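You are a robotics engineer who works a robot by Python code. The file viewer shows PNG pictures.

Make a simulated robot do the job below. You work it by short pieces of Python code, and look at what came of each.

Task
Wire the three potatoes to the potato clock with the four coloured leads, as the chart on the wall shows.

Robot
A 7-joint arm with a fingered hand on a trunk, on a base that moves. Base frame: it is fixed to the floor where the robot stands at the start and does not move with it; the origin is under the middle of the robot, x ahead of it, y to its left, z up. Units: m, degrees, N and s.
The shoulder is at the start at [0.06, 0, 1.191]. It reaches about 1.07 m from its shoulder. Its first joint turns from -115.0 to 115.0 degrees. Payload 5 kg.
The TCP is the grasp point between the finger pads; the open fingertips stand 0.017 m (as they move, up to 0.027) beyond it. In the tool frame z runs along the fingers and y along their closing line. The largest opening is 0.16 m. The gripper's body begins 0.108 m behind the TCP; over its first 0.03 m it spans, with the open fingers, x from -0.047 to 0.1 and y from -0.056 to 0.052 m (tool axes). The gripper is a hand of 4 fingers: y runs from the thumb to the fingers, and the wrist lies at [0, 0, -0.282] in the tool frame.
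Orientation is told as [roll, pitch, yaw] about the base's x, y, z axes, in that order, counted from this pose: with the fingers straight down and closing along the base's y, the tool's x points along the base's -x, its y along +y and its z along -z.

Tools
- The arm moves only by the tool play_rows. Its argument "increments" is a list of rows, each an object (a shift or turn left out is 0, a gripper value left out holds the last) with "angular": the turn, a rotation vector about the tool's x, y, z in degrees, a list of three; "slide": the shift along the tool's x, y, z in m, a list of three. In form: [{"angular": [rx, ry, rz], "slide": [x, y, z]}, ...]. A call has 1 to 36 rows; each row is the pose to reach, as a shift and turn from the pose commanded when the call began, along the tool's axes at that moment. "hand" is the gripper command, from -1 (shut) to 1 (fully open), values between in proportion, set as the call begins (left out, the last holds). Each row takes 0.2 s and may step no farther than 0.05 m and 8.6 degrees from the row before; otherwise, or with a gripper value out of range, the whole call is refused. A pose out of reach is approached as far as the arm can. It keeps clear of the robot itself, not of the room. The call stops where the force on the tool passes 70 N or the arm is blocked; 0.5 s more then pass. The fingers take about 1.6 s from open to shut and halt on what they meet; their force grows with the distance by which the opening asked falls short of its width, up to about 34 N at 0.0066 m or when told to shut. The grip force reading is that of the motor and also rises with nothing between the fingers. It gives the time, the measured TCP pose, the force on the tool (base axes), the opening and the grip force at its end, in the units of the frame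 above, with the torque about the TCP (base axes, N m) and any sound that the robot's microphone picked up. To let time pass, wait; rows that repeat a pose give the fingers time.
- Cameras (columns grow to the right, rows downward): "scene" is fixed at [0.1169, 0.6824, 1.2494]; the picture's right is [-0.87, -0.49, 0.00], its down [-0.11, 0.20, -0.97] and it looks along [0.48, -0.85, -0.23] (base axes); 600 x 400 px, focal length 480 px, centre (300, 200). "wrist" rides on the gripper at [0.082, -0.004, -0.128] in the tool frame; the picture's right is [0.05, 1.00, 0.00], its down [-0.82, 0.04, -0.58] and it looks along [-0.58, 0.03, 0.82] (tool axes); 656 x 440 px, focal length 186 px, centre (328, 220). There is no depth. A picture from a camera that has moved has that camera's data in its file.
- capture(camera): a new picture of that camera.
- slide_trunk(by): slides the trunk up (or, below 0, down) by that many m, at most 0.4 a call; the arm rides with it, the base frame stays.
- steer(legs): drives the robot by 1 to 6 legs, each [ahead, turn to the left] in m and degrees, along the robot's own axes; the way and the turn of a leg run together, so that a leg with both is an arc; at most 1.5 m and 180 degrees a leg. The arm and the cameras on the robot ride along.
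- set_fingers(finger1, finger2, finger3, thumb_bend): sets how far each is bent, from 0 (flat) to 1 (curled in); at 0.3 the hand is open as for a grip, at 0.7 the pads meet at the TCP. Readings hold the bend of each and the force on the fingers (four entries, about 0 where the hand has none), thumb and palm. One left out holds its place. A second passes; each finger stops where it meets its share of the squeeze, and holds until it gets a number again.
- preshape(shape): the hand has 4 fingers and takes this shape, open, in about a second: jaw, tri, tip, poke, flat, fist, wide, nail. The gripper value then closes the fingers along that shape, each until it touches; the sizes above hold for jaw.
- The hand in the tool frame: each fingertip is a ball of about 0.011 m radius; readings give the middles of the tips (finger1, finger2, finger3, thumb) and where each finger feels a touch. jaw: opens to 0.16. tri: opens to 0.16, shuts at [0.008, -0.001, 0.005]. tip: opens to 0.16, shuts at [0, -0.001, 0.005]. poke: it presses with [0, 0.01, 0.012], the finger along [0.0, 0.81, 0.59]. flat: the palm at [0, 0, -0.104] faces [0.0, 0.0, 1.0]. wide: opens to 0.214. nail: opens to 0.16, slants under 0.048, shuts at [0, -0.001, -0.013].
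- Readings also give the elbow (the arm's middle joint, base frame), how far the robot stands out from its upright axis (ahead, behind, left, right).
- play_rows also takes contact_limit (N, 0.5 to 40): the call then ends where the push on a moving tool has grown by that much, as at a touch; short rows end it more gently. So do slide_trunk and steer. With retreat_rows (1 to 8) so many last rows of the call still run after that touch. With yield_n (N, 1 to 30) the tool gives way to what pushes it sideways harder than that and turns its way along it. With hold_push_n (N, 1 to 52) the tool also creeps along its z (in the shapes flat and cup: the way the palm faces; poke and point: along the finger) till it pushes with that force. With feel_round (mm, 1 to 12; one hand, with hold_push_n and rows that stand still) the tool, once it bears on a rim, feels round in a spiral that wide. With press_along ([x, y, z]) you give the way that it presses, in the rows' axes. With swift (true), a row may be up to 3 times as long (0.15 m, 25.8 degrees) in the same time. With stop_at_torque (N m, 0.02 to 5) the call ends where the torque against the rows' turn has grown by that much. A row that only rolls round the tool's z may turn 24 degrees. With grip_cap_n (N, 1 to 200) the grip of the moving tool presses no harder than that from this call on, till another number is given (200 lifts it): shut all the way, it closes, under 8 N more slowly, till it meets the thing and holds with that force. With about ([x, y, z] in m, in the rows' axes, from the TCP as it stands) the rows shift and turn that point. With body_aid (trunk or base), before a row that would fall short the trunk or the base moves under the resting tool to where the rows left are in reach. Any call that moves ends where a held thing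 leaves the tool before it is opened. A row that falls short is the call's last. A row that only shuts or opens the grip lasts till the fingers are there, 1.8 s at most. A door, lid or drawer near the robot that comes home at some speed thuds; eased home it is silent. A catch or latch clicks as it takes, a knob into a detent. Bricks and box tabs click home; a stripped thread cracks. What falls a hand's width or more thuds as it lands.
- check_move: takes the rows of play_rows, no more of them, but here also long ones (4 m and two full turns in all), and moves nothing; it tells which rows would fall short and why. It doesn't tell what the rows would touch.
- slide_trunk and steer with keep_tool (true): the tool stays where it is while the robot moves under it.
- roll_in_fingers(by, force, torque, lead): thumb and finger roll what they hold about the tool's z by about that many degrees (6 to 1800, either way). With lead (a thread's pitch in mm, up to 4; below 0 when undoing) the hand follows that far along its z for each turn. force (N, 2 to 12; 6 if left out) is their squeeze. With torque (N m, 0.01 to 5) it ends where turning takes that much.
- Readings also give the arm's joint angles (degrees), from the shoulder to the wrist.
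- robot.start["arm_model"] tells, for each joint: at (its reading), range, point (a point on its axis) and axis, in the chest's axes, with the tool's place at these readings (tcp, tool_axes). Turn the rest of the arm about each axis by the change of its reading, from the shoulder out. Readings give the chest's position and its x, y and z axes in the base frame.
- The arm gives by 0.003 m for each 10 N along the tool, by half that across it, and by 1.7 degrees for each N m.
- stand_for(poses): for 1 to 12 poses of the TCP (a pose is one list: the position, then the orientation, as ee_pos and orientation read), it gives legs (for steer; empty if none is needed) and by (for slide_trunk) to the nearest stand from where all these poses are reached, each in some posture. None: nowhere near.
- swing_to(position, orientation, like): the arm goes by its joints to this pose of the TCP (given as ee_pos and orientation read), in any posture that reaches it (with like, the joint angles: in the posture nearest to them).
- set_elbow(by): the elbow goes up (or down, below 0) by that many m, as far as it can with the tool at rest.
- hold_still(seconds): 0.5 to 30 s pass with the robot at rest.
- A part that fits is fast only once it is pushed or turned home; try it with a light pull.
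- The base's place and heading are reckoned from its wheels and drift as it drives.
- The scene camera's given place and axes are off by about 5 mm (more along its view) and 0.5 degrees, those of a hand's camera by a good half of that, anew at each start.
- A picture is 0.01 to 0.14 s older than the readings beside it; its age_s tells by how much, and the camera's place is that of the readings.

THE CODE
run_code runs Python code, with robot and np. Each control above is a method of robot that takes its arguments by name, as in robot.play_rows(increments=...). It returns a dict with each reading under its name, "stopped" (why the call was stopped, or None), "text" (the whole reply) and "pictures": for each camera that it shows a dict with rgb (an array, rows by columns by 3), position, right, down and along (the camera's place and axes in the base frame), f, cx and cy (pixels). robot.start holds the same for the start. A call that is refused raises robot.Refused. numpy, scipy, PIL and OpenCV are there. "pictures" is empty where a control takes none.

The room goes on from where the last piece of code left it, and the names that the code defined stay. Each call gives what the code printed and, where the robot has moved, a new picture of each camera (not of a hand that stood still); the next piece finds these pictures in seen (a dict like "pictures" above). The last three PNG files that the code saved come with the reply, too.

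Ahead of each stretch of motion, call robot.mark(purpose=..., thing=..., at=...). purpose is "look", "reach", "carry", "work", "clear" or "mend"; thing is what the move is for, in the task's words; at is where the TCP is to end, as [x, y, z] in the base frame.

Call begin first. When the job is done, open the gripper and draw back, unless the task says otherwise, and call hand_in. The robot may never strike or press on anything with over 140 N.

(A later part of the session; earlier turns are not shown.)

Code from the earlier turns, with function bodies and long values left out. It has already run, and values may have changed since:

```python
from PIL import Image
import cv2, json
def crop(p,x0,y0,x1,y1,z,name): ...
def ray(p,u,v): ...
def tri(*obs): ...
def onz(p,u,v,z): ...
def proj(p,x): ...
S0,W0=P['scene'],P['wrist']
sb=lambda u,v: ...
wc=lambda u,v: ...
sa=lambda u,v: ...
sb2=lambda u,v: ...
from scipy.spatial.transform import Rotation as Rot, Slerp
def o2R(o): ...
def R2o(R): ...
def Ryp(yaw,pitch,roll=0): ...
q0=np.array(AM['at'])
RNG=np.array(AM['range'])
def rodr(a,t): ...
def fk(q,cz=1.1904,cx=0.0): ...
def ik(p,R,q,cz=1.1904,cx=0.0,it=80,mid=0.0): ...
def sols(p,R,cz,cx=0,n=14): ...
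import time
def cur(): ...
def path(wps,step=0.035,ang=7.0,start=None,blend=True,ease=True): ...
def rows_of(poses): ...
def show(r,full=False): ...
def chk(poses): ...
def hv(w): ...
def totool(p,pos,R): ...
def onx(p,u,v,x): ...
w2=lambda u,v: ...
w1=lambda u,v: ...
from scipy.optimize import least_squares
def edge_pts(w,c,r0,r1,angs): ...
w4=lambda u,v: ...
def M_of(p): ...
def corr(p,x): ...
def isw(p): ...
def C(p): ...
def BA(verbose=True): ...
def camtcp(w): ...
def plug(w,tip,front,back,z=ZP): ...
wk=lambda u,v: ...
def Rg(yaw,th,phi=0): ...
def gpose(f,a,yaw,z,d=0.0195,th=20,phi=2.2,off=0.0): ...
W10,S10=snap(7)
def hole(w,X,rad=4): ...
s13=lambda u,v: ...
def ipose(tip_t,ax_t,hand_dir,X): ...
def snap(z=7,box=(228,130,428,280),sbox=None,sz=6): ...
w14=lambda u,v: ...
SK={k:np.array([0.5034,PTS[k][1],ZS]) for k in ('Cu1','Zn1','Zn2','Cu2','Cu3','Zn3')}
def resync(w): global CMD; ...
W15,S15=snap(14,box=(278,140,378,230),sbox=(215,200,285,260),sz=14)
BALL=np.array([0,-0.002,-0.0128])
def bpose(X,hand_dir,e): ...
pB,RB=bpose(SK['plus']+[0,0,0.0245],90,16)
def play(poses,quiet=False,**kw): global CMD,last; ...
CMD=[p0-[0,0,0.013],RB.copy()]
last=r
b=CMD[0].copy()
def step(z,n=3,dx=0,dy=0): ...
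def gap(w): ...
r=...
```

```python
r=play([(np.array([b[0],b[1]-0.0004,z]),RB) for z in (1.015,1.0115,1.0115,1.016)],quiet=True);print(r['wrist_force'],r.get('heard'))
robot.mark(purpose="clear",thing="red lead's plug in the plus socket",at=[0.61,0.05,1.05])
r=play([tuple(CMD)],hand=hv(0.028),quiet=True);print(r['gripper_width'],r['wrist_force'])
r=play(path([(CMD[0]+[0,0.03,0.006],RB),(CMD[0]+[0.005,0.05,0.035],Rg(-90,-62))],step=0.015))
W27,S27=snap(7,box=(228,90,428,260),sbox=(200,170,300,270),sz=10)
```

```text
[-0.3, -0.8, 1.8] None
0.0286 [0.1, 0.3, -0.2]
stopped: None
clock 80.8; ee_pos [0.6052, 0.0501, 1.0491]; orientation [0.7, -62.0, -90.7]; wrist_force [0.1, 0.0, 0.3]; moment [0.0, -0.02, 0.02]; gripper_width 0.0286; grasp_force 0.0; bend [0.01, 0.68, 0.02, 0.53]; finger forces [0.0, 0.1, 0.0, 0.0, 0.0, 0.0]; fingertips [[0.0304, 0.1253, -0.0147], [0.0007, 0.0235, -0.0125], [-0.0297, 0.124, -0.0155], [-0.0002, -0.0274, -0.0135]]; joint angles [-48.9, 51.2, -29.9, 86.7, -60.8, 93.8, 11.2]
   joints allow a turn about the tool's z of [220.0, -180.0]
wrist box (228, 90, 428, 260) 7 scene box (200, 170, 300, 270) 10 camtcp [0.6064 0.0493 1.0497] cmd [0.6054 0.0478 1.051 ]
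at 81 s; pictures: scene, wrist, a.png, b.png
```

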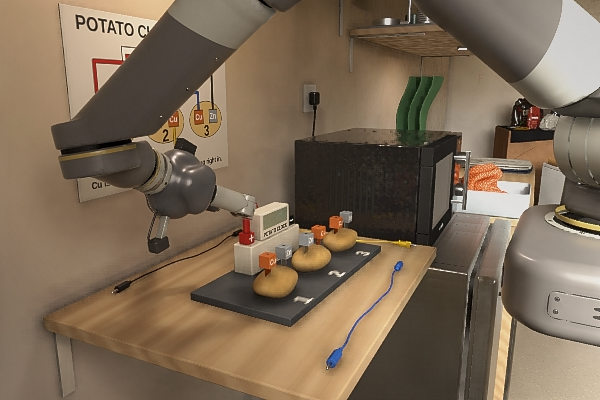

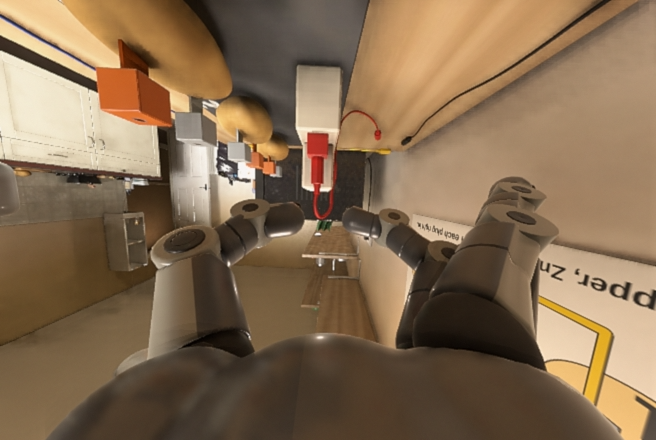

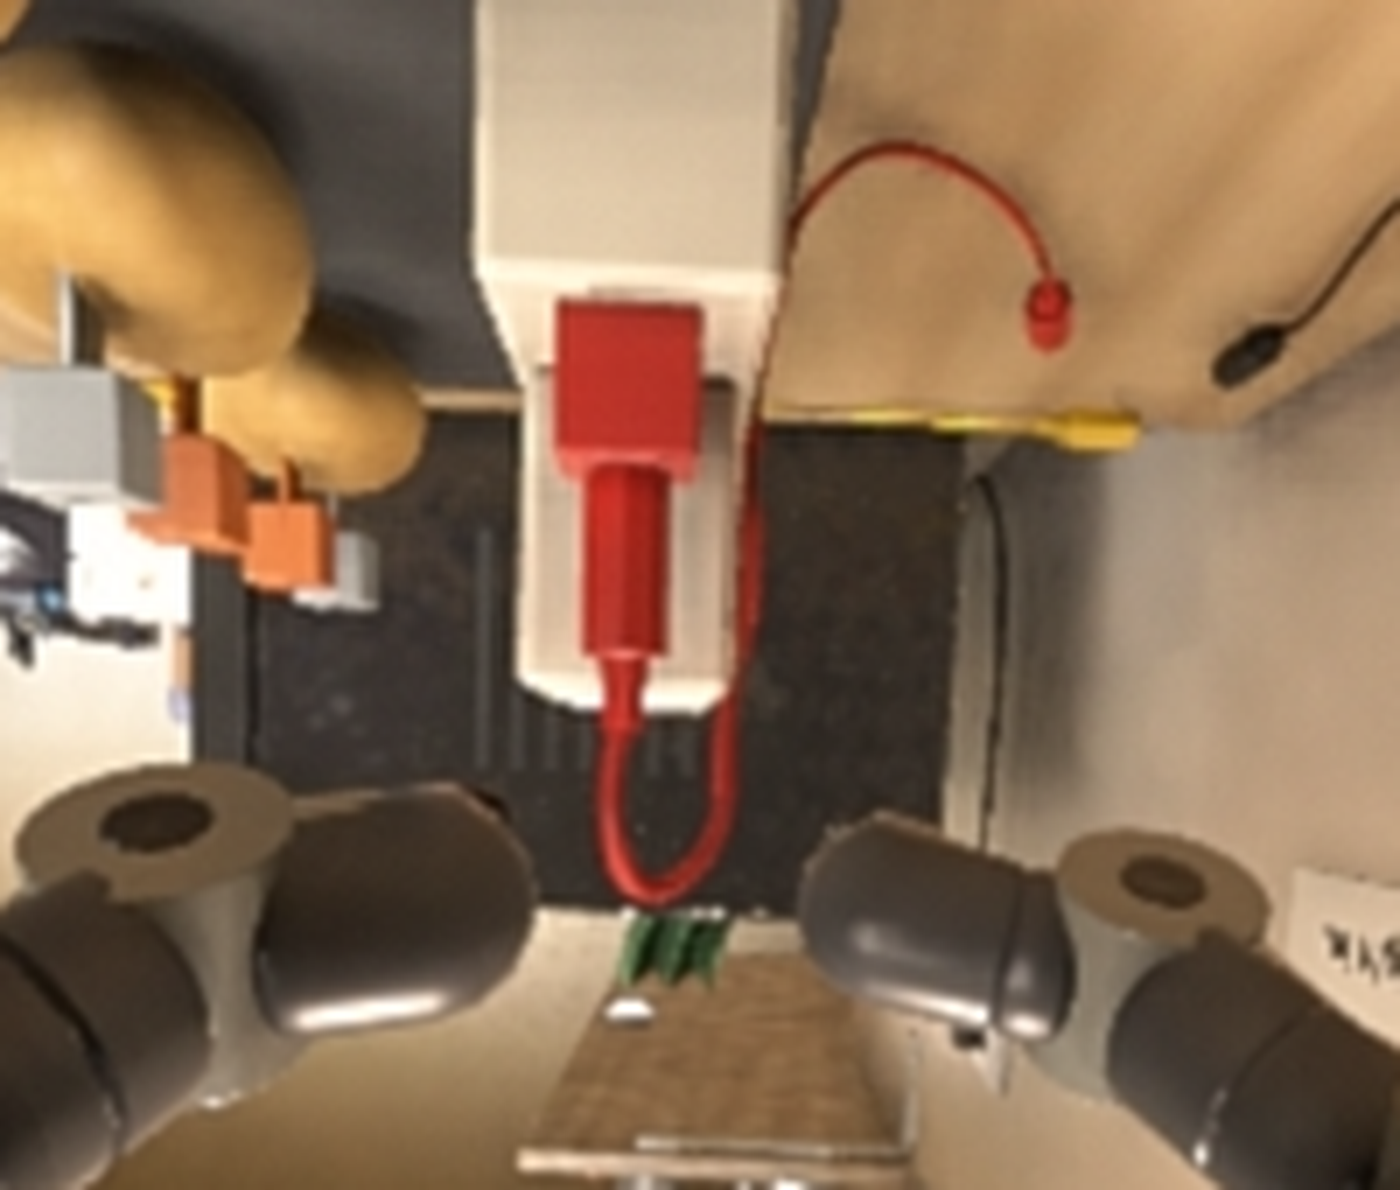

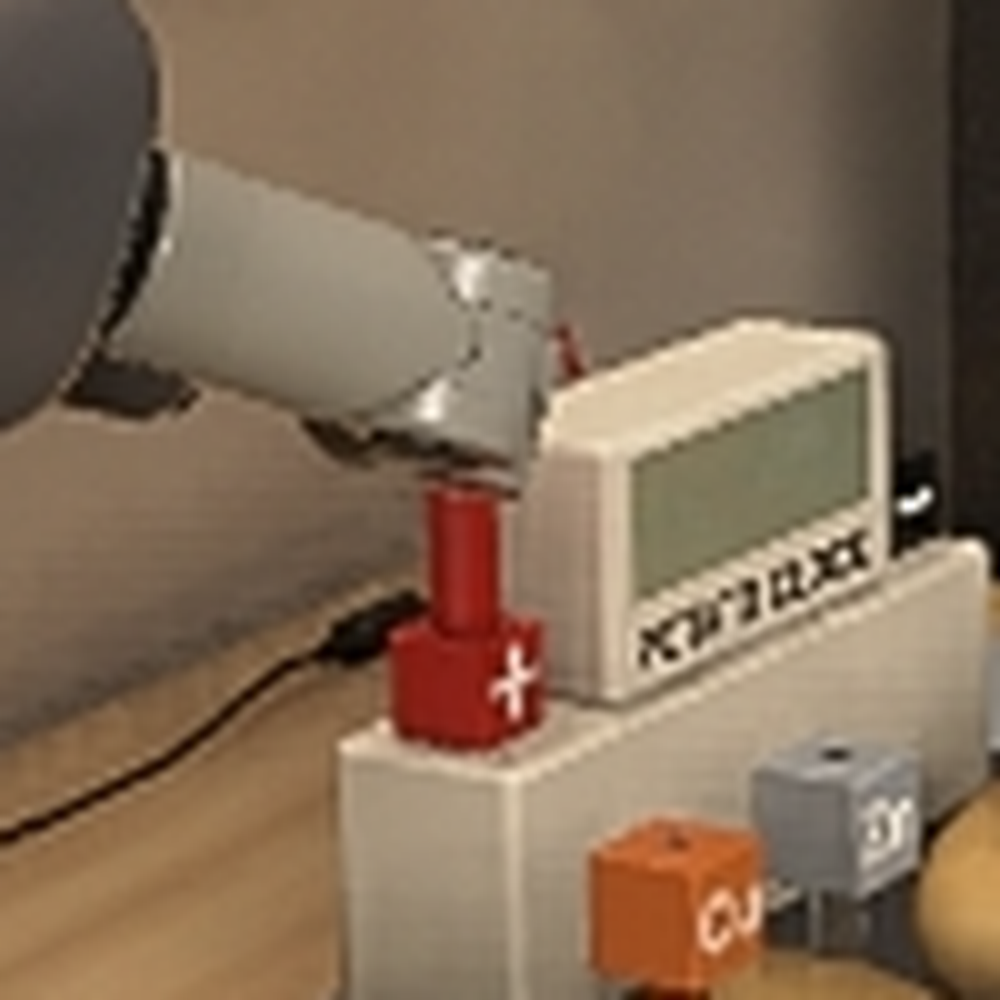

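```python
SC=C(S0)
print('mw',tri((SC,421,147),(C(W0),272,152)),tri((SC,433,147),(C(W0),269,126)),tri((SC,295,141),(C(W0),297,293)))
def caps(a,b,r0,r1=None,n=5):
    r1=r0 if r1 is None else r1
    return [(*(np.array(a)*(1-t)+np.array(b)*t),r0*(1-t)+r1*t) for t in np.linspace(0,1,n)]
def hand_model(w=0.028,side=0.02):
    """spheres (x,y,z,r) with names, nail shape; w = opening"""
    S={};k=(w-0.028)/2
    tb=np.array([0,-0.0272-k,-0.0138]);td=np.array([0,-0.0505-0.95*k,-0.0232]);tm=np.array([0,-0.070-0.55*k,-0.0595-0.3*k]);t0=np.array([0,-0.036,-0.108])
    fb=np.array([0,0.024+k,-0.012]);fd=np.array([0,0.0465+0.9*k,-0.0225]);fm=np.array([0,0.061+0.5*k,-0.0555-0.2*k]);f0=np.array([0,0.031,-0.104])
    X=np.array([1.0,0,0])
    S['thumbtip']=caps(tb,td,0.012,n=3)
    S['thumb']=caps(td-0.005*X,td+0.005*X,0.0137,n=3)+caps(td,tm,0.013)+caps(tm-0.005*X,tm+0.005*X,0.0175,n=2)+caps(tm,t0,0.016)
    S['f2tip']=caps(fb,fd,0.0105,n=3)
    S['f2']=caps(fd-0.004*X,fd+0.004*X,0.0118,n=2)+caps(fd,fm,0.011)+caps(fm-0.004*X,fm+0.004*X,0.0135,n=2)+caps(fm,f0,0.012)
    u=np.interp(side,[0.02,0.15,0.27],[0,0.5,1])
    for nm,x in(('f1',0.03),('f3',-0.03)):
        tip=np.array([x,np.interp(u,[0,.5,1],[0.124,0.11,0.0945]),np.interp(u,[0,.5,1],[-0.0148,-0.0043,0.0047])])
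        dj=np.array([x,0.107-0.019*u,-0.032+0.013*u]);mj=np.array([x,0.075-0.008*u,-0.064+0.006*u]);b0=np.array([x,0.031,-0.104])
        S[nm]=caps(tip,dj,0.011,0.0125,3)+caps(dj,mj,0.0125,0.014)+caps(mj,b0,0.014,0.012)
    S['palm']=[(x,y,z,0.03) for x in(-0.02,0.02) for y in(-0.026,0.023) for z in(-0.135,)]+[(0,0,-0.155,0.048),(0,0,-0.19,0.036),(0,0,-0.22,0.036)]
    S['cam']=[(0.093,-0.004+y,-0.136,0.0155) for y in(-0.008,0.008)]+[(0.06,-0.004,-0.135,0.007),(0.085,-0.004,-0.155,0.008)]
    S['wrist']=[(0,0,-0.282,0.068)]
    return {k:np.array(v) for k,v in S.items()}
def sdbox(P,lo,hi):
    c=(np.array(lo)+hi)/2;h=(np.array(hi)-lo)/2;q=np.abs(P-c)-h
    return np.linalg.norm(np.maximum(q,0),axis=1)+np.minimum(q.max(1),0)
def sdseg(P,a,b,r):
    a=np.array(a,float);b=np.array(b,float);t=np.clip((P-a)@(b-a)/((b-a)@(b-a)),0,1);return np.linalg.norm(P-a-np.outer(t,b-a),axis=1)-r
RW=Rot.from_euler('z',3.33,degrees=True).as_matrix()
def rw(p): return RW.T@np.array(p,float)
ZT=0.911
tlo=np.minimum(rw([0.3442,-0.3373,0]),rw([0.7831,0.2844,0]));thi=np.maximum(rw([0.3442,-0.3373,0]),rw([0.7831,0.2844,0]));print(tlo,thi,rw([0.8177,-0.3106,0]),rw([0.8152,-0.2215,0]))
LOOSE={'blkL':([0.7567,0.185,0.9175],[0.759,0.14,0.9175]),'blkR':([0.774,-0.222,0.9175],[0.770,-0.18,0.9175]),'yF':([0.788,-0.289,0.9175],[0.742,-0.29,0.9175]),'yN':([0.382,-0.311,0.9175],[0.425,-0.308,0.9175]),'bluR':([0.379,-0.195,0.9175],[0.373,-0.152,0.9175]),'bluL':([0.342,0.203,0.9175],[0.347,0.16,0.9175])}
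PLUGGED=['plus']
def env(P,skip=()):
    Q=P@RW;D={}
    D['table']=sdbox(Q,[tlo[0],tlo[1],0.885],[thi[0],thi[1],ZT])
    D['wall']=(thi[0]+0.003)-Q[:,0]
    m0=rw([0.386,-0.419,0]);m1=rw([0.745,-0.401,0])
    D['mw']=sdbox(Q,[m0[0]-0.003,-1.0,0.5],[m1[0],max(m0[1],m1[1]),1.121])
    D['counter']=sdbox(P,[-0.5,0.375,0],[0.515,1.0,0.912])
    D['board']=sdbox(P,[0.4385,-0.249,0.9],[0.627,0.1305,0.924])
    D['clock']=np.minimum(sdbox(P,[0.579,-0.153,0.9],[0.618,0.034,0.979]),sdbox(P,[0.580,-0.1095,0.9],[0.615,-0.0105,1.029]))
    for k,X in SK.items():
        D['c'+k]=sdbox(P,X-[0.011,0.011,0.022],X+[0.011,0.011,0])
        if k in PLUGGED: D['p'+k]=np.minimum(sdseg(P,X,X+[0,0,0.022],0.007),sdseg(P,X,X+[0,0,0.055],0.003))
    for i,y in enumerate((0.065,-0.06,-0.185)):
        rr=np.array([0.035,0.05,0.023]);q=(P-[0.503,y,0.945]);k0=np.linalg.norm(q/rr,axis=1);k1=np.linalg.norm(q/rr**2,axis=1);D['pot%d'%(i+1)]=k0*(k0-1)/k1
    for k,(a,b_) in LOOSE.items(): D[k]=sdseg(P,a,b_,0.0066)
    return {k:v for k,v in D.items() if k not in skip}
def clear(poses,w=0.028,side=0.02,skip=(),top=6,thr=0.012,ret=False):
    H=hand_model(w,side);best={}
    if isinstance(poses,tuple): poses=[poses]
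    nm=np.concatenate([[k]*len(v) for k,v in H.items()]);A=np.vstack(list(H.values()))
    for i,(p,R) in enumerate(poses):
        P=p+A[:,:3]@R.T
        for e,d in env(P,skip).items():
            d=d-A[:,3]
            for k in H:
                m=d[nm==k].min()
                if m<best.get((k,e),(9,))[0]: best[(k,e)]=(m,i)
    out=sorted(best.items(),key=lambda t:t[1][0])
    if ret: return out
    print('  '.join(f"{k}/{e} {m*1000:.0f}mm@{i}" for (k,e),(m,i) in out[:top] if m<thr) or 'clear')
def overlay(pic,p,R,q=None,w=0.028,side=0.02,z=3,name='c.png',box=None):
    c=C(pic);im=cv2.resize(np.ascontiguousarray(pic['rgb']),None,fx=z,fy=z,interpolation=cv2.INTER_CUBIC)
    for k,A in hand_model(w,side).items():
        for x in A:
            X=p+R@x[:3];d=(X-c['position'])@c['along']
            if d>0.02: cv2.circle(im,tuple(int(v) for v in proj(c,X)*z),int(x[3]*c['f']/d*z),(0,255,0),1)
    if box: im=im[box[1]*z:box[3]*z,box[0]*z:box[2]*z]
    Image.fromarray(im).save(name)
overlay(S27,*W27['tcp'],z=5,name='a.png',box=(30,90,300,280))
overlay(S10,*W10['tcp'],w=0.032,z=5,name='b.png',box=(50,80,260,330))
overlay(S15,*W15['tcp'],w=0.004,side=0.27,z=5,name='c.png',box=(40,170,300,320))
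```

```text
mw (array([ 0.4128, -0.4183,  1.118 ]), [0.0011, 0.0011]) (array([ 0.3833, -0.4175,  1.1194]), [0.0008, 0.0008]) (array([ 0.734 , -0.3992,  1.1167]), [0.0004, 0.0004])
[ 0.324  -0.3567  0.    ] [0.7983 0.2384 0.    ] [ 0.7983 -0.3576  0.    ] [ 0.801  -0.2685  0.    ]
at 81 s; pictures: a.png, b.png, c.png
```

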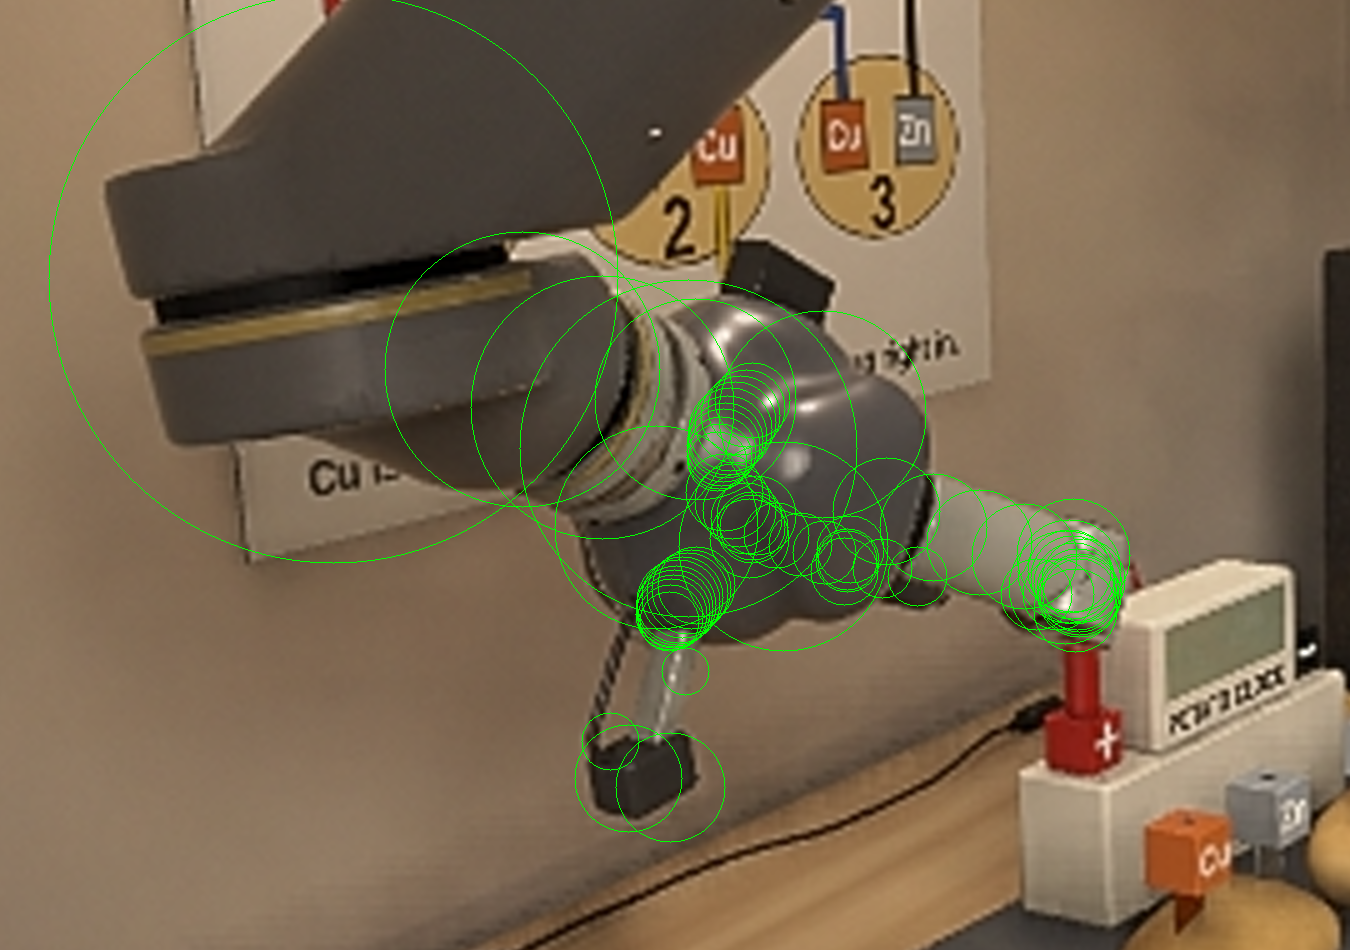

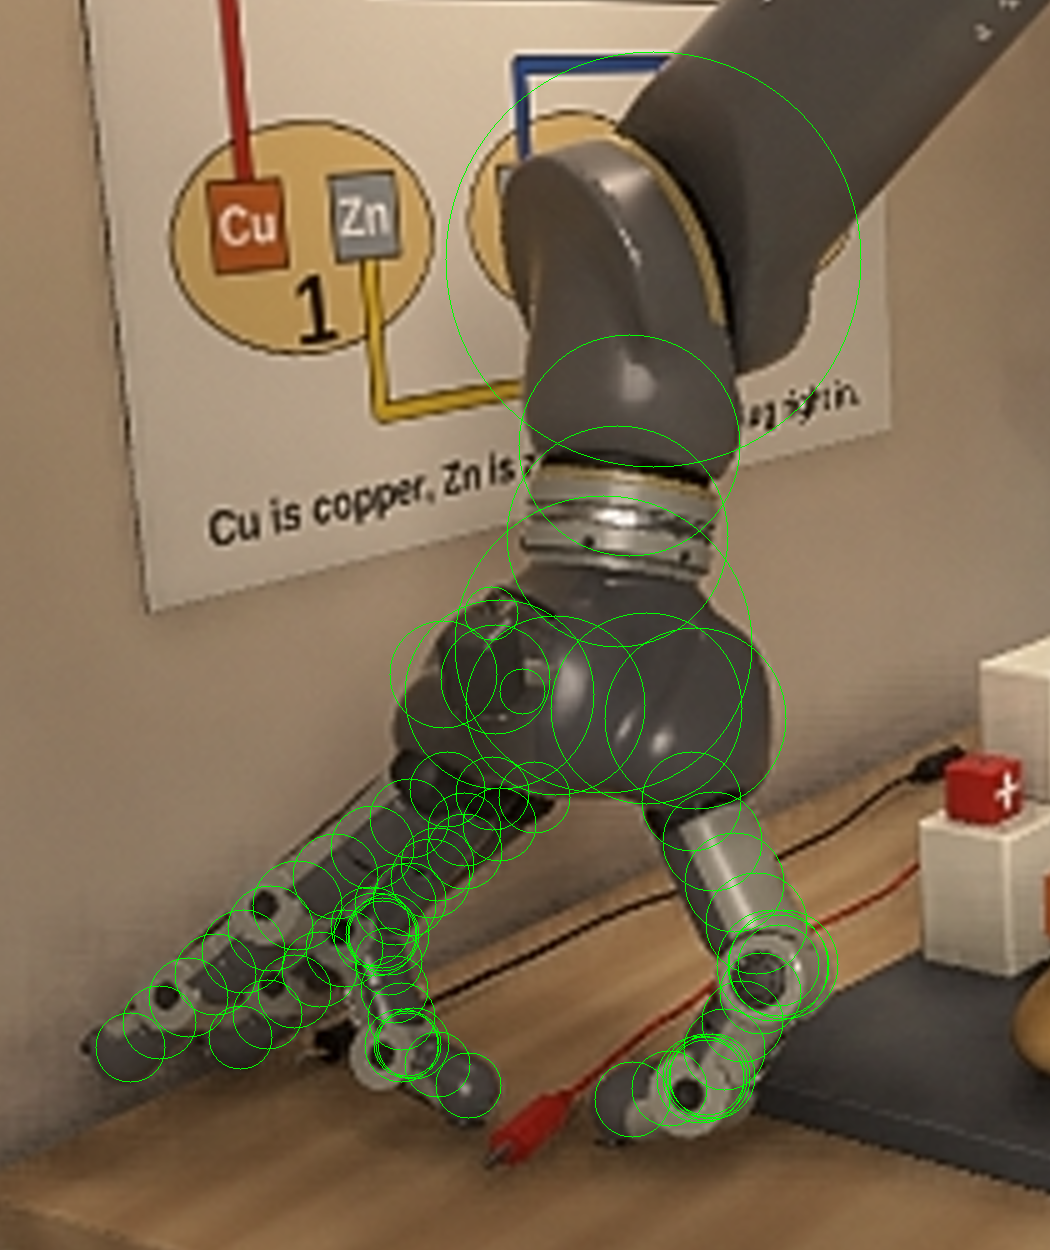

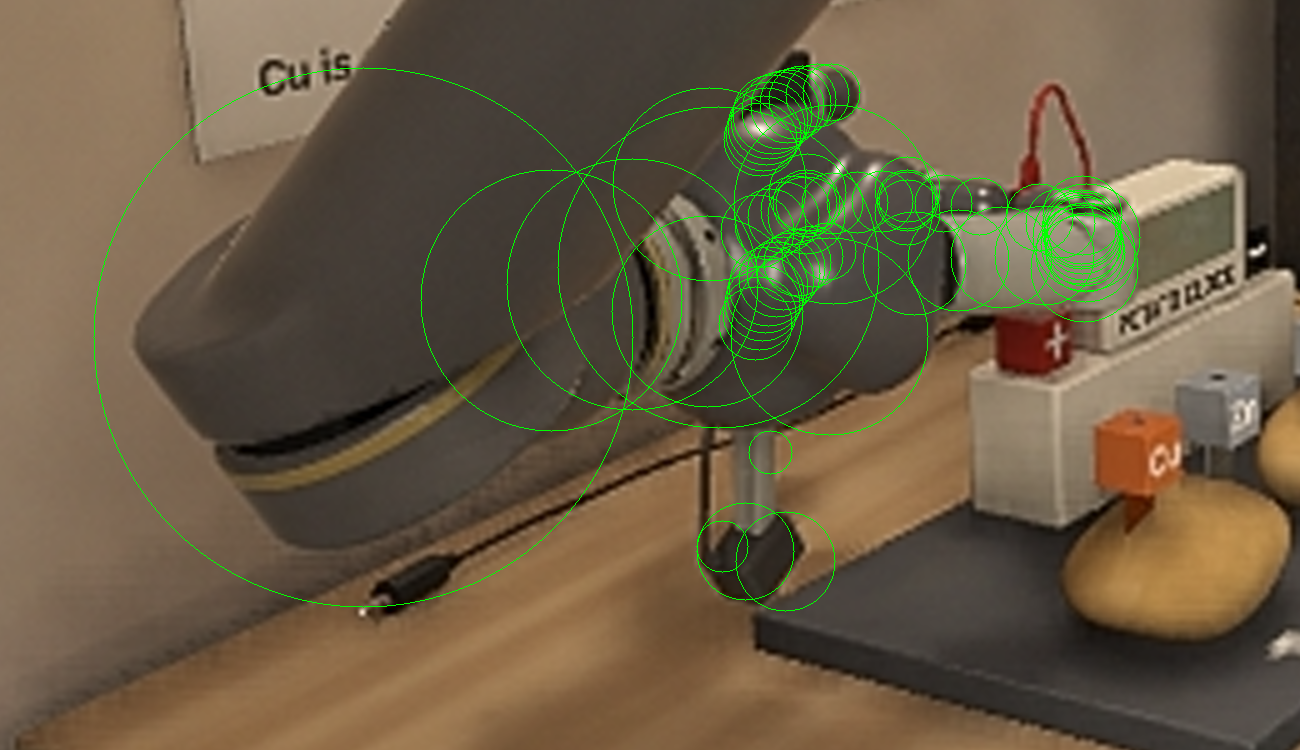

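```python
_hm=hand_model
def hand_model(w=0.028,side=0.02):
    S=_hm(w,side);S['wrist'][0,3]=0.06;S['cam']=np.array([(0.094,-0.004+y,-0.137,0.015) for y in(-0.003,0.003)]+[(0.06,-0.004,-0.135,0.007),(0.085,-0.004,-0.155,0.008)]);return S
def RA(hd,e): return Rg(hd-180,e-90)
def RBo(hd,e): return Rg(hd,90-e)
def pickpose(c,yaw,phi,th=0,h=0.0):
    """pinch over plug point c, thumb nail h above the table"""
    R=Rg(yaw,th,phi);p=np.array([c[0],c[1],0.0])-R@np.array([0,-0.0015,-0.004])
    low=min((R@np.array([x,-0.018,-0.0012]))[2] for x in(-0.0082,0.0082));p[2]=ZT+h-low
    return p,R
def at(X,R,pt): return np.array(X)-R@np.array(pt),R
print('yN pick');clear(pickpose([0.412,-0.31],4,5.5),skip=('yN','table'))
for hd in(215,225,235):
    print('Cu2 A',hd);clear(at(SK['Cu2']+[0,0,-0.007],RA(hd,5),[0.032,-0.002,-0.003]),w=0.008,side=0.27,skip=('cCu2','yN'))
    clear(at(SK['Cu2']+[0,0,0.019],RA(hd,18),BALL),skip=('cCu2','yN'))
PLUGGED=['plus','Cu2']
for hd in(125,135,145):
    print('Zn2 B',hd);clear(at(SK['Zn2']+[0,0,-0.007],RBo(hd,3),[-0.032,-0.002,-0.003]),w=0.008,side=0.27,skip=('cZn2',))
    clear(at(SK['Zn2']+[0,0,0.019],RBo(hd,18),BALL),skip=('cZn2',))
PLUGGED=['plus']
def follow(poses,q,cz=1.1904):
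    out=[]
    for p,R in poses:
        q,ok=ik(p,R,q,cz,it=12,mid=3);out.append((q.copy(),ok))
    return out
qn=np.array(last['joint angles'])
pa=path([([0.57,0.06,1.13],Rg(-80,-35)),([0.42,-0.28,1.10],Rg(4,0,5)),pickpose([0.412,-0.31],4,5.5)])
pb=path([([0.41,-0.29,1.02],Rg(4,0)),([0.44,-0.2,1.07],Rg(25,-50)),at(SK['Cu2'],RA(230,5),[0.032,0,0])],start=pa[-1])
F=follow(pa+pb,qn)
for q,ok in F[::3]+F[-1:]: print(np.round(q),ok)
chk(pa);chk(pa+pb)
```

```text
yN pick
f1/bluR 4mm@0  f3/board 4mm@0
Cu2 A 215
thumb/cCu3 7mm@0  cam/bluR 7mm@0
thumb/cCu3 11mm@0
Cu2 A 225
thumb/cCu3 7mm@0
thumb/cCu3 12mm@0
Cu2 A 235
cam/board 7mm@0  thumb/cCu3 9mm@0
clear
Zn2 B 125
thumb/cZn1 8mm@0
clear
Zn2 B 135
thumb/cZn1 5mm@0
thumb/cZn1 12mm@0
Zn2 B 145
thumb/cZn1 5mm@0
thumb/cZn1 11mm@0
[-49.  47. -29.  90. -60.  91.  10.] True
[-46.  26. -26. 100. -52.  81.   3.] True
[-39.  12. -25. 114. -47.  66. -13.] True
[-29.   2. -28. 123. -37.  54. -44.] True
[-19.   1. -37. 124. -20.  52. -91.] True
[  -7.    8.  -42.  117.   -7.   63. -141.] True
[  11.   18.  -34.  112.   -2.   67. -166.] True
[  26.   27.  -20.  115.    4.   52. -165.] True
[  36.   29.   -8.  116.   -0.   46. -158.] True
[  36.   15.   -5.  120.   -8.   51. -152.] True
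[  71.    9.   25.  130.   17.   42. -172.] False
[ 112.   39.   90.  141.   -6.   30. -172.] False
[ 112.   67.   84.  140.  -23.   29. -170.] False
[ 112.   98.   79.  132.  -43.   39. -172.] False
[ 112.  118.   82.  127.  -59.   52. -172.] False
every row is in reach
fingertips at the last pose, as now bent (base frame): [[0.374, -0.187, 0.937], [0.411, -0.285, 0.924], [0.434, -0.184, 0.937], [0.415, -0.336, 0.921]]
would fall short: row 17, 18, 19, 20, 21 (row 17: the arm would meet the robot's body; short by 0.01 m and 5.0 degrees; another posture of the arm reaches the last pose; with body_aid the robot looks for a place from which the rows are in reach)
fingertips at the last pose, as now bent (base frame): [[0.399, -0.015, 1.001], [0.48, -0.076, 1.031], [0.403, -0.012, 1.061], [0.518, -0.11, 1.031]]
at 81 s; pictures: scene, wrist
```

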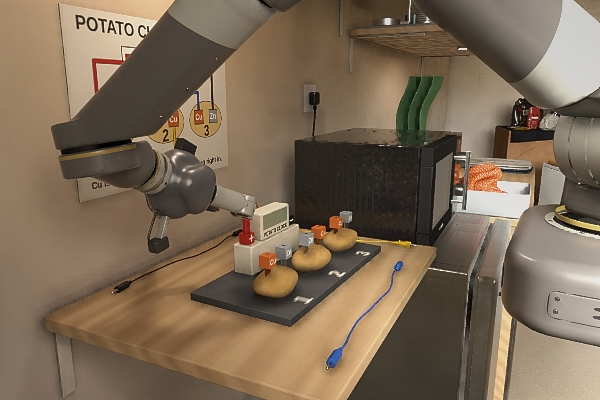

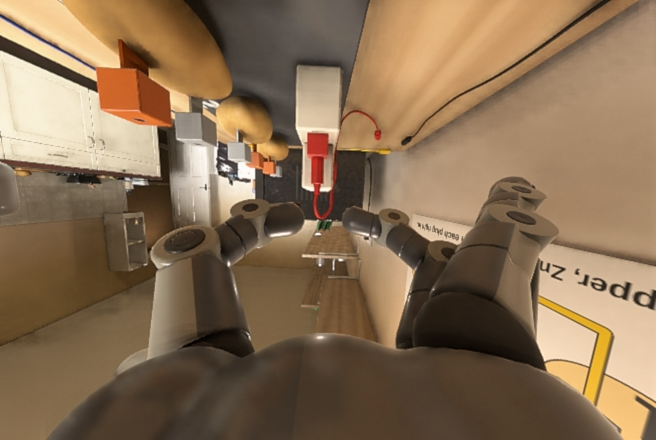

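```python
def fkw(q4,cz,cx):
    return fk(np.r_[q4,0,0,0],cz,cx)[2][5]
def wrist_sols(q4,R,cz,cx):
    """closed form for the three wrist joints"""
    q=np.r_[q4,q0[4:]];_,Rz,pts,axs=fk(q,cz,cx);a5,a6,a7=axs[4:7];M=R@Rz.T;t7=M@a7;out=[]
    # angle between a5 and rotated a7 fixes q6
    c=a5@t7;A=a5@a7-(a5@a6)*(a6@a7);B=a5@np.cross(a6,a7);Cc=c-(a5@a6)*(a6@a7);n=np.hypot(A,B)
    if abs(Cc)>n: return out
    for sg in(1,-1):
        d6=np.arctan2(B,A)+sg*np.arccos(Cc/n);v=rodr(a6,d6)@a7
        vp=v-a5*(a5@v);tp=t7-a5*(a5@t7);d5=np.arctan2(a5@np.cross(vp,tp),vp@tp)
        M7=(rodr(a5,d5)@rodr(a6,d6)).T@M;d7=Rot.from_matrix(M7).as_rotvec()@a7
        w=(q0[4:]+np.degrees([d5,d6,d7])+180)%360-180;out.append(np.r_[q4,w])
    return out
def arm_sols(p,R,cz,cx=0,j3s=range(-75,76,25)):
    Wp=np.array(p)-R[:,2]*0.2818;out=[]
    for j3 in j3s:
        az=-np.degrees(np.arctan2(Wp[1],Wp[0]-0.06-cx))
        o=least_squares(lambda x:fkw([x[0],x[1],j3,x[2]],cz,cx)-Wp,[az+0.7*j3,55,100],method='lm')
        if o.cost<1e-8:
            for q in wrist_sols(np.array([o.x[0],o.x[1],j3,o.x[2]]),R,cz,cx): out.append(q)
    return out
def marg(q): return np.minimum(q-RNG[:,0],RNG[:,1]-q).min()
def lst(name,pose,cz,cx=0,j3s=(-50,-25,0,25,50)):
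    o=arm_sols(*pose,cz,cx,j3s)
    for sg in(1,-1): print(f'{name:9s}',' '.join(('' if marg(q)>5 else 'X')+str(np.round(q).astype(int).tolist()).replace(' ','') for q in o if np.sign(q[5])==sg))
KP={'yN':pickpose([0.412,-0.31],4,5.5),'Cu2A':at(SK['Cu2'],RA(228,5),[0.032,0,0]),'bluL_B':pickpose([0.345,0.177],97,1),'Zn2B':at(SK['Zn2'],RBo(130,3),[-0.032,0,0]),'bluR_A':pickpose([0.374,-0.167],96,1),'Cu3A':at(SK['Cu3'],RA(225,5),[0.032,0,0]),'yF_B':pickpose([0.69,-0.29],0,5),'Zn1B':at(SK['Zn1'],RBo(130,3),[-0.032,0,0]),'redR_A':pickpose([0.713,-0.172],110,4.5),'Cu1A':at(SK['Cu1'],RA(110,5),[0.032,0,0]),'blkL_B':pickpose([0.69,0.17],90,3),'Zn3B':at(SK['Zn3'],RBo(222,3),[-0.032,0,0]),'minusB':at(SK['minus']+[0,0,0.018],RBo(280,35),BALL)}
for n,ps in KP.items(): lst(n,ps,1.37)
```

```text
yN        [2,74,-50,109,66,62,148] X[22,59,-25,109,47,36,168] [43,55,0,109,5,24,-154] [65,59,25,109,-52,30,-110] [85,74,50,109,-92,55,-98]
yN        [2,74,-50,109,-81,-62,2] [22,59,-25,109,-114,-36,6] X[43,55,0,109,-163,-24,38] [65,59,25,109,143,-30,85] [85,74,50,109,117,-55,111]
Cu2A      [21,78,-25,112,46,144,30] [49,72,0,112,52,102,54] [76,78,25,112,44,70,74] [104,100,50,112,0,43,121]
Cu2A      [21,78,-25,112,-21,-144,-36] [49,72,0,112,-64,-102,-63] [76,78,25,112,-98,-70,-68] [104,100,50,112,-158,-43,-37]
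bluL_B    [-85,74,-50,133,90,60,109] [-58,55,-25,133,96,25,106] X[-32,50,0,133,170,3,33] [-5,55,25,133,-108,24,-69] [21,74,50,133,-121,59,-91]
bluL_B    [-85,74,-50,133,-58,-60,-39] [-58,55,-25,133,-72,-25,-61] [-32,50,0,133,-8,-3,-146] [-5,55,25,133,84,-24,123] [21,74,50,133,90,-59,120]
Zn2B      X[-141,147,-50,121,57,63,152] [-66,81,-25,121,-95,67,-95] [-34,74,0,121,-131,108,-109] X[-2,81,25,121,165,167,-162] [73,147,50,121,48,156,106]
Zn2B      X[-141,147,-50,121,-89,-63,6] [-66,81,-25,121,121,-67,122] [-34,74,0,121,118,-108,139] X[-2,81,25,121,140,-167,173] [73,147,50,121,2,-156,60]
bluR_A    [-24,73,-50,130,87,57,54] [2,55,-25,130,89,23,56] [28,51,0,130,-79,1,-135] [53,55,25,130,-101,24,-135] [79,73,50,130,-118,58,-152]
bluR_A    [-24,73,-50,130,-62,-57,-96] [2,55,-25,130,-80,-23,-112] [28,51,0,130,102,-1,45] [53,55,25,130,91,-24,57] [79,73,50,130,93,-58,59]
Cu3A      [31,78,-25,105,44,141,37] [55,73,0,105,47,103,60] [80,78,25,105,37,74,80] [105,97,50,105,1,52,118]
Cu3A      [31,78,-25,105,-27,-141,-34] [55,73,0,105,-68,-103,-56] [80,78,25,105,-102,-74,-58] [105,97,50,105,-152,-52,-35]
yF_B      [4,86,-50,56,44,76,-164] [14,79,-25,56,19,64,-151] [26,76,0,56,-10,59,-136] [38,79,25,56,-42,61,-122] [48,86,50,56,-76,71,-114]
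yF_B      [4,86,-50,56,-94,-76,58] [14,79,-25,56,-126,-64,63] [26,76,0,56,-158,-59,76] X[38,79,25,56,171,-61,91] [48,86,50,56,144,-71,106]
Zn1B      [-104,105,-50,114,-17,40,-143] [-73,80,-25,114,-84,70,-108] [-44,74,0,114,-119,105,-115] X[-16,80,25,114,-169,152,-148]
Zn1B      X[-104,105,-50,114,-177,-40,58] [-73,80,-25,114,134,-70,110] [-44,74,0,114,127,-105,131] [-16,80,25,114,138,-152,158]
redR_A    [-10,85,-50,60,38,72,101] [1,77,-25,60,12,61,116] [14,74,0,60,-19,58,133] [27,77,25,60,-52,63,146] [37,85,50,60,-84,75,153]
redR_A    [-10,85,-50,60,-102,-72,-39] [1,77,-25,60,-135,-61,-31] X[14,74,0,60,-168,-58,-16] X[27,77,25,60,162,-63,0] [37,85,50,60,138,-75,15]
Cu1A      [-88,95,-50,95,-28,72,22] [-67,79,-25,95,-67,86,43] [-45,74,0,95,-99,109,46] [-23,79,25,95,-140,143,31]
Cu1A      X[-88,95,-50,95,-167,-72,-118] X[-67,79,-25,95,163,-86,-88] [-45,74,0,95,151,-109,-65] [-23,79,25,95,152,-143,-38]
blkL_B    [-42,83,-50,69,45,70,144] [-29,73,-25,69,20,56,161] X[-15,70,0,69,-12,51,-179] [0,73,25,69,-47,56,-162] [12,83,50,69,-82,69,-154]
blkL_B    [-42,83,-50,69,-96,-70,3] [-29,73,-25,69,-131,-56,11] X[-15,70,0,69,-165,-51,27] X[0,73,25,69,162,-56,47] [12,83,50,69,136,-69,64]
Zn3B      [36,80,-25,100,41,145,-143] [59,75,0,100,45,107,-119] [83,80,25,100,34,79,-98] [105,98,50,100,1,58,-64]
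Zn3B      [36,80,-25,100,-24,-145,152] [59,75,0,100,-68,-107,129] [83,80,25,100,-101,-79,127] [105,98,50,100,-148,-58,147]
minusB    [6,86,-50,64,27,141,-128] [17,77,-25,64,20,118,-108] [31,74,0,64,6,104,-92] [45,77,25,64,-14,96,-77] [56,86,50,64,-40,95,-62]
minusB    [6,86,-50,64,-43,-141,162] [17,77,-25,64,-80,-118,152] [31,74,0,64,-109,-104,153] [45,77,25,64,-136,-96,161] X[56,86,50,64,-162,-95,176]
at 81 s; pictures: none, as the robot has not moved
```

```python
def jpath(qa,qb,cz,n=24): return [fk(qa+(qb-qa)*t,cz)[:2] for t in np.linspace(0,1,n)]
def near_sol(pose,like,cz):
    o=arm_sols(*pose,cz,0,[like[2]]);return min(o,key=lambda q:np.abs(q-like).sum())
def follow(poses,q,cz,mid=0):
    out=[]
    for p,R in poses:
        q,ok=ik(p,R,q,cz,it=12,mid=mid);out.append((q.copy(),ok))
    return out
# how well does plain least-motion IK foretell the arm?
qq=np.array([-1.4,41.7,7.8,89.4,2.1,61.5,-40.4]);st=fk(qq)[:2]
print(follow(path([([0.64,0.14,1.03],Rg(-80,-10)),([0.608,0.04,1.075],Rg(-90,-55))],step=0.01,ang=3,start=st),qq,1.1904)[-1])
CZ=1.3704
pre=(np.array([0.405,-0.275,1.03]),Rg(4,0,3))
for j3 in(-25,-35):
    qb=near_sol(pre,np.array([22,50,j3,112,-105,-40,0]),CZ);print(qb)
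    jp=jpath(qn,qb,CZ);clear(jp,thr=0.06);print(np.round([p for p,R in jp[::4]],3).tolist())
    pa=path([pickpose([0.412,-0.31],4,5.5)],start=pre,step=0.02)
    pb=path([([0.41,-0.29,1.02],Rg(4,0)),([0.44,-0.2,1.07],Rg(25,-50)),at(SK['Cu2'],RA(228,5),[0.032,0,0])],start=pa[-1],step=0.02,ang=4)
    F=follow(pa+pb,qb,CZ)
    for q,ok in F[::5]+F[-1:]: print(np.round(q),ok)
```

```text
(array([-46.5569,  44.5567, -29.3615,  88.7123, -58.0144,  90.8605,   8.2679]), True)
[  18.0559   39.4971  -25.      120.6112 -133.5248  -34.9558   22.9127]
f3/wall -45mm@8  f1/wall -24mm@7  f1/cCu3 20mm@20  f1/cZn3 28mm@20  f2/wall 30mm@8  f3/cCu3 31mm@21
[[0.606, 0.05, 1.229], [0.693, -0.081, 1.237], [0.735, -0.185, 1.217], [0.723, -0.259, 1.165], [0.651, -0.298, 1.098], [0.524, -0.299, 1.045]]
[  19.   41.  -24.  120. -133.  -34.   22.] True
[  27.   53.  -18.  112. -129.  -31.   15.] True
[  25.   50.  -20.  114. -130.  -30.   16.] True
[  27.   37.  -17.  124. -128.  -26.    7.] True
[  62.   34.   14.  132. -103.  -19.  -40.] True
[ 80.  41.  25. 136. -84. -31. -71.] True
[ 83.  54.  26. 131. -89. -46. -75.] True
[ 81.  71.  26. 120. -98. -59. -70.] True
[  78.   79.   27.  112. -102.  -67.  -67.] True
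[   9.5493   42.732   -35.      120.6122 -121.0404  -40.0626   15.5961]
f3/wall -43mm@8  f1/wall -20mm@7  f1/cCu3 18mm@20  f1/cZn3 25mm@20  f3/cCu3 29mm@21  f2/wall 32mm@7
[[0.606, 0.05, 1.229], [0.691, -0.077, 1.236], [0.732, -0.181, 1.215], [0.719, -0.257, 1.164], [0.646, -0.3, 1.098], [0.521, -0.302, 1.045]]
[  11.   44.  -34.  120. -120.  -40.   15.] True
[  19.   56.  -27.  112. -115.  -37.    7.] True
[  17.   52.  -29.  114. -116.  -36.    8.] True
[  17.   39.  -28.  124. -114.  -32.   -1.] True
[ 38.  34. -11. 132. -87. -34. -43.] True
[ 50.  38.  -6. 136. -71. -54. -64.] True
[ 57.  50.  -0. 131. -69. -71. -69.] True
[ 59.  65.   6. 120. -74. -84. -69.] True
[ 59.  73.  10. 112. -77. -89. -67.] True
at 81 s; pictures: none, as the robot has not moved
```

```python
def jac(q,cz):
    pp,RR,pts,axs=fk(q,cz);return pp,RR,np.vstack([np.cross(axs,pp-pts).T,0.3*axs.T]),pts
HM=hand_model(0.028,0.02);HS=np.vstack([HM['thumb'][[1,8]],HM['thumbtip'][[0]],HM['f1'][[0,5]],HM['f3'][[0,5]],HM['cam'][[0]],[[0,0,-0.14,0.062]],HM['wrist']])
def sd_coarse(P):
    Q=P@RW
    d=[Q[:,2]-ZT+np.maximum(tlo[0]-Q[:,0],0),(thi[0]+0.003)-Q[:,0],sdbox(Q,[0.355,-1.0,0.5],[0.72,-0.44,1.121]),sdbox(P,[0.47,-0.235,0.9],[0.63,0.115,1.06])]
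    return np.min(d,0)
def bez(Pc,t):
    from math import comb
    n=len(Pc)-1;return sum(np.outer(comb(n,i)*t**i*(1-t)**(n-i),Pc[i]) for i in range(n+1))
def plan(qa,goal,like,cz,margin=0.04,wl=6.0,wn=3.0,wj3=0.3,N=16,x0=None):
    qb=near_sol(goal,np.array(like,float),cz);ts=np.linspace(0,1,N+1)
    def ctrl(x): return np.vstack([qa,x.reshape(-1,7)])
    def res(x):
        Q=bez(ctrl(x),ts);F=[jac(q,cz) for q in Q];dq=np.radians(np.diff(Q,axis=0));r=[dq.ravel()]
        P=np.array([f[0] for f in F]);r.append(wl*np.diff(P,axis=0).ravel())
        nn=[]
        for i in range(N):
            J=(F[i][2]+F[i+1][2])/2;n=np.linalg.svd(J)[2][-1];nn.append(n*(n@dq[i]))
        r.append(wn*np.ravel(nn))
        S=np.concatenate([f[0]+HS[:,:3]@f[1].T for f in F[1:-1]]);d=sd_coarse(S)-np.tile(HS[:,3],N-1)
        mg=np.repeat(margin*np.minimum(1,np.minimum(ts,1-ts)[1:-1]*5),len(HS));r.append(40*np.minimum(d-mg,0))
        r.append(0.1*np.minimum(np.minimum(Q-RNG[:,0],RNG[:,1]-Q)-9,0).ravel())
        r.append(100*(F[-1][0]-goal[0]));r.append(30*Rot.from_matrix(F[-1][1].T@goal[1]).as_rotvec());r.append([wj3*np.radians(Q[-1,2]-like[2])*3])
        return np.concatenate(r)
    x=np.concatenate([qa+(qb-qa)*t for t in(0.25,0.5,0.75,1)]) if x0 is None else x0
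    o=least_squares(res,x,max_nfev=25)
    return bez(ctrl(o.x),np.linspace(0,1,201))
def to_poses(Q,cz,goal,start=None,step=0.035,ang=7.0,jstep=9.0):
    F=[fk(q,cz)[:2] for q in Q];st=start if start is not None else CMD
    d=[max(np.linalg.norm(F[i+1][0]-F[i][0])/step,np.degrees(Rot.from_matrix(F[i][1].T@F[i+1][1]).magnitude())/ang,np.abs(Q[i+1]-Q[i]).max()/jstep) for i in range(len(Q)-1)]
    T=np.r_[0,np.cumsum(d)];n=int(np.ceil(T[-1]))+1;w=np.ones(n);w[0]=0.55;w[-1]=0.45;tt_=np.cumsum(w)/w.sum()
    e0=st[0]-F[0][0];e1=goal[0]-F[-1][0];r0=Rot.from_matrix(st[1]@F[0][1].T).as_rotvec();r1=Rot.from_matrix(goal[1]@F[-1][1].T).as_rotvec();out=[]
    for t in tt_:
        q=np.array([np.interp(t*T[-1],T,Q[:,k]) for k in range(7)]);p,R=fk(q,cz)[:2]
        out.append((p+e0*(1-t)+e1*t,Rot.from_rotvec(r0*(1-t)+r1*t).as_matrix()@R))
    return out
t=time.time()
Q=plan(qn,pre,[18,42,-28,120,-125,-38,18],CZ);print(time.time()-t)
print(np.round(Q[::25]))
st=(CMD[0]+[0,0,0.18],CMD[1]);tp=to_poses(Q,CZ,pre,start=st);print(len(tp));print(np.round([p for p,R in tp[::3]],3).tolist());clear(tp,thr=0.05)
def dense(poses,st): return path(poses,start=st,step=0.012,ang=2.5,blend=False,ease=False)
F=follow(dense(tp,st),qn,CZ);print(np.round(F[-1][0]),all(f[1] for f in F))
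```

```text
2.8502097129821777
[[ -49.   51.  -30.   87.  -61.   94.   11.]
 [ -47.   46.  -27.  101.  -65.   77.   12.]
 [ -43.   39.  -27.  113.  -70.   60.   14.]
 [ -37.   33.  -27.  123.  -75.   42.   15.]
 [ -28.   28.  -29.  131.  -81.   23.   17.]
 [ -18.   25.  -32.  134.  -88.    3.   19.]
 [  -7.   26.  -35.  134.  -96.  -16.   19.]
 [   1.   32.  -38.  130. -105.  -32.   18.]
 [   7.   44.  -39.  121. -117.  -42.   13.]]
20
[[0.604, 0.037, 1.225], [0.592, -0.024, 1.195], [0.573, -0.09, 1.165], [0.545, -0.144, 1.138], [0.507, -0.19, 1.118], [0.452, -0.24, 1.086], [0.41, -0.272, 1.038]]
clear
[  76.   46.   42.  121.  -61.   41. -103.] True
at 81 s; pictures: none, as the robot has not moved
```

```python
ex=[fk(q,CZ)[:2] for q in Q[::2]]
F=follow(ex,qn,CZ)
for (q,ok),qp in list(zip(F,Q[::2]))[::8]: print(np.round(q),np.round(qp),np.linalg.svd(jac(qp,CZ)[2])[1][-1].round(4))
print(fk(qn,CZ)[0],st[0],R2o(fk(qn,CZ)[1]),R2o(st[1]))
```

```text
[-49.  51. -30.  87. -61.  94.  11.] [-49.  51. -30.  87. -61.  94.  11.] 0.1065
[-48.  48. -29.  96. -63.  83.  12.] [-48.  48. -28.  96. -63.  83.  12.] 0.114
[-47.  44. -28. 104. -65.  72.  12.] [-46.  44. -27. 104. -66.  72.  13.] 0.116
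[-44.  40. -28. 112. -68.  61.  13.] [-44.  40. -27. 112. -69.  62.  13.] 0.11
[-41.  36. -28. 119. -72.  49.  14.] [-40.  36. -27. 119. -73.  50.  14.] 0.0949
[-37.  32. -29. 125. -75.  37.  15.] [-35.  32. -27. 125. -76.  38.  16.] 0.0733
[-31.  29. -31. 130. -79.  25.  16.] [-30.  28. -29. 130. -80.  26.  17.] 0.0491
[-25.  27. -33. 133. -83.  12.  17.] [-23.  26. -31. 133. -85.  13.  18.] 0.0247
[-19.  25. -35. 135. -86.  -0.  17.] [-17.  25. -33. 135. -89.   1.  19.] 0.0015
[-11.  26. -36. 135. -93. -12.  19.] [-10.  25. -35. 135. -94. -12.  19.] 0.021
[ -5.  28. -38. 133. -99. -23.  19.] [  -4.   28.  -37.  133. -100.  -23.   19.] 0.0429
[   1.   33.  -39.  129. -105.  -33.   18.] [   2.   32.  -38.  129. -106.  -32.   18.] 0.0646
[   4.   40.  -40.  124. -111.  -41.   15.] [   5.   39.  -39.  124. -113.  -40.   15.] 0.0848
[0.6056 0.0502 1.2289] [0.6054 0.0478 1.231 ] [  0.607  -61.9274 -90.5196] [  0. -62. -90.]
at 81 s; pictures: none, as the robot has not moved
```

```python
robot.mark(purpose="clear",thing="red lead's plug in the plus socket",at=[0.605,0.05,1.23])
r=robot.slide_trunk(by=0.18);last=r;print(r['text'])
w=robot.capture(camera='wrist')['pictures']['wrist'];w['ee']=cur();w['tcp']=camtcp(w);W28=w;resync(w);print(CMD[0])
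CZ=r['chest position'][2];qn=np.array(r['joint angles'])
tp=to_poses(Q,CZ,pre)
pa=path([pickpose([0.412,-0.31],4,5.5)],start=pre,step=0.05)
pb=path([([0.41,-0.29,1.02],Rg(4,0)),([0.44,-0.2,1.07],Rg(25,-50)),at(SK['Cu2'],RA(228,5),[0.032,0,0])],start=pa[-1],step=0.1,ang=20,ease=False)
print(len(tp+pa+pb));chk(tp);chk(tp+pa+pb)
```

```text
clock: 83.5
ee_pos: [0.6059, 0.0499, 1.2288]
orientation: [0.7, -62.0, -90.5]
wrist_force: [-0.7, 0.0, 0.5]
moment: [0.02, 0.02, -0.01]
gripper_width: 0.0286
grasp_force: 0.0
shape: nail
bend: [0.01, 0.68, 0.02, 0.53]
finger forces: [0.1, 0.0, 0.0, 0.0, 0.1, 0.0]
fingertips: [[0.0304, 0.1253, -0.0147], [0.0007, 0.0235, -0.0125], [-0.0297, 0.124, -0.0155], [-0.0002, -0.0274, -0.0135]]
joint angles: [-48.3, 51.1, -29.1, 86.6, -61.5, 94.2, 11.4]
elbow: [0.2894, 0.2287, 1.5873]
trunk travel left (down, up): [-0.98, 0.01]
robot x, y, heading: [0.0022, -0.001, -0.1]
stands out: [0.746, 0.302, 0.351, 0.345]
chest position: [-0.0003, 0.0007, 1.3699]
chest axes: [[1.0, 0.0, -0.0001], [0.0, 1.0, -0.0002], [0.0001, 0.0002, 1.0]]
[0.6064 0.0499 1.2289]
29
every row is in reach
fingertips at the last pose, as now bent (base frame): [[0.366, -0.154, 1.052], [0.403, -0.252, 1.044], [0.426, -0.15, 1.052], [0.407, -0.303, 1.043]]
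would fall short: row 28, 29 (row 28: joint 1, 7 at its end (1 is at the shoulder); short by 0.058 m and 22.0 degrees; another posture of the arm reaches the last pose; with body_aid the robot looks for a place from which the rows are in reach)
fingertips at the last pose, as now bent (base frame): [[0.4, -0.012, 1.004], [0.479, -0.076, 1.033], [0.404, -0.009, 1.064], [0.515, -0.111, 1.033]]
at 84 s; pictures: scene, wrist
```

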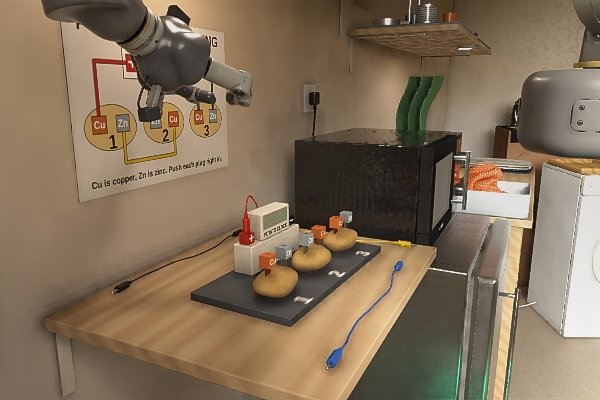

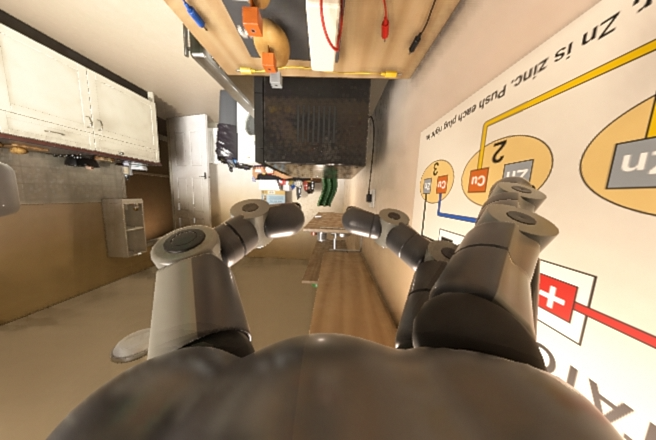

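```python
qb=near_sol(pre,np.array([12,42,-32,120,-122,-38,16]),CZ);print(qb)
for i in(50,70,85):
    jp=jpath(Q[i],qb,CZ);print(i,np.round(Q[i]));clear(jp,thr=0.06);print(np.round([p for p,R in jp[::4]],3).tolist())
```

```text
[  12.078    41.5327  -32.      120.6235 -124.8407  -38.3682   17.6875]
50 [-43.  39. -27. 113. -70.  60.  14.]
f1/clock 5mm@14  f1/cCu3 22mm@18  f3/clock 26mm@17  f1/cminus 28mm@15  f3/cCu3 32mm@20  f3/cminus 38mm@18
[[0.586, -0.046, 1.183], [0.636, -0.113, 1.165], [0.652, -0.172, 1.136], [0.632, -0.22, 1.1], [0.576, -0.255, 1.064], [0.487, -0.273, 1.037]]
70 [-38.  34. -27. 122. -74.  46.  15.]
f1/clock 7mm@14  f3/clock 20mm@16  f1/cCu3 30mm@18  f3/cCu3 36mm@20  f1/cCu2 37mm@17  f1/cminus 38mm@14
[[0.575, -0.083, 1.166], [0.609, -0.132, 1.145], [0.617, -0.177, 1.119], [0.596, -0.215, 1.088], [0.548, -0.246, 1.059], [0.474, -0.267, 1.037]]
85 [-33.  31. -28. 127. -78.  34.  16.]
f1/clock 16mm@12  f3/clock 23mm@16  f1/cCu2 37mm@16  f3/cCu3 39mm@20  f1/cCu3 39mm@18  f2tip/cZn3 45mm@19
[[0.564, -0.109, 1.153], [0.588, -0.147, 1.133], [0.59, -0.183, 1.109], [0.57, -0.215, 1.082], [0.527, -0.243, 1.057], [0.464, -0.264, 1.038]]
at 84 s; pictures: none, as the robot has not moved
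```

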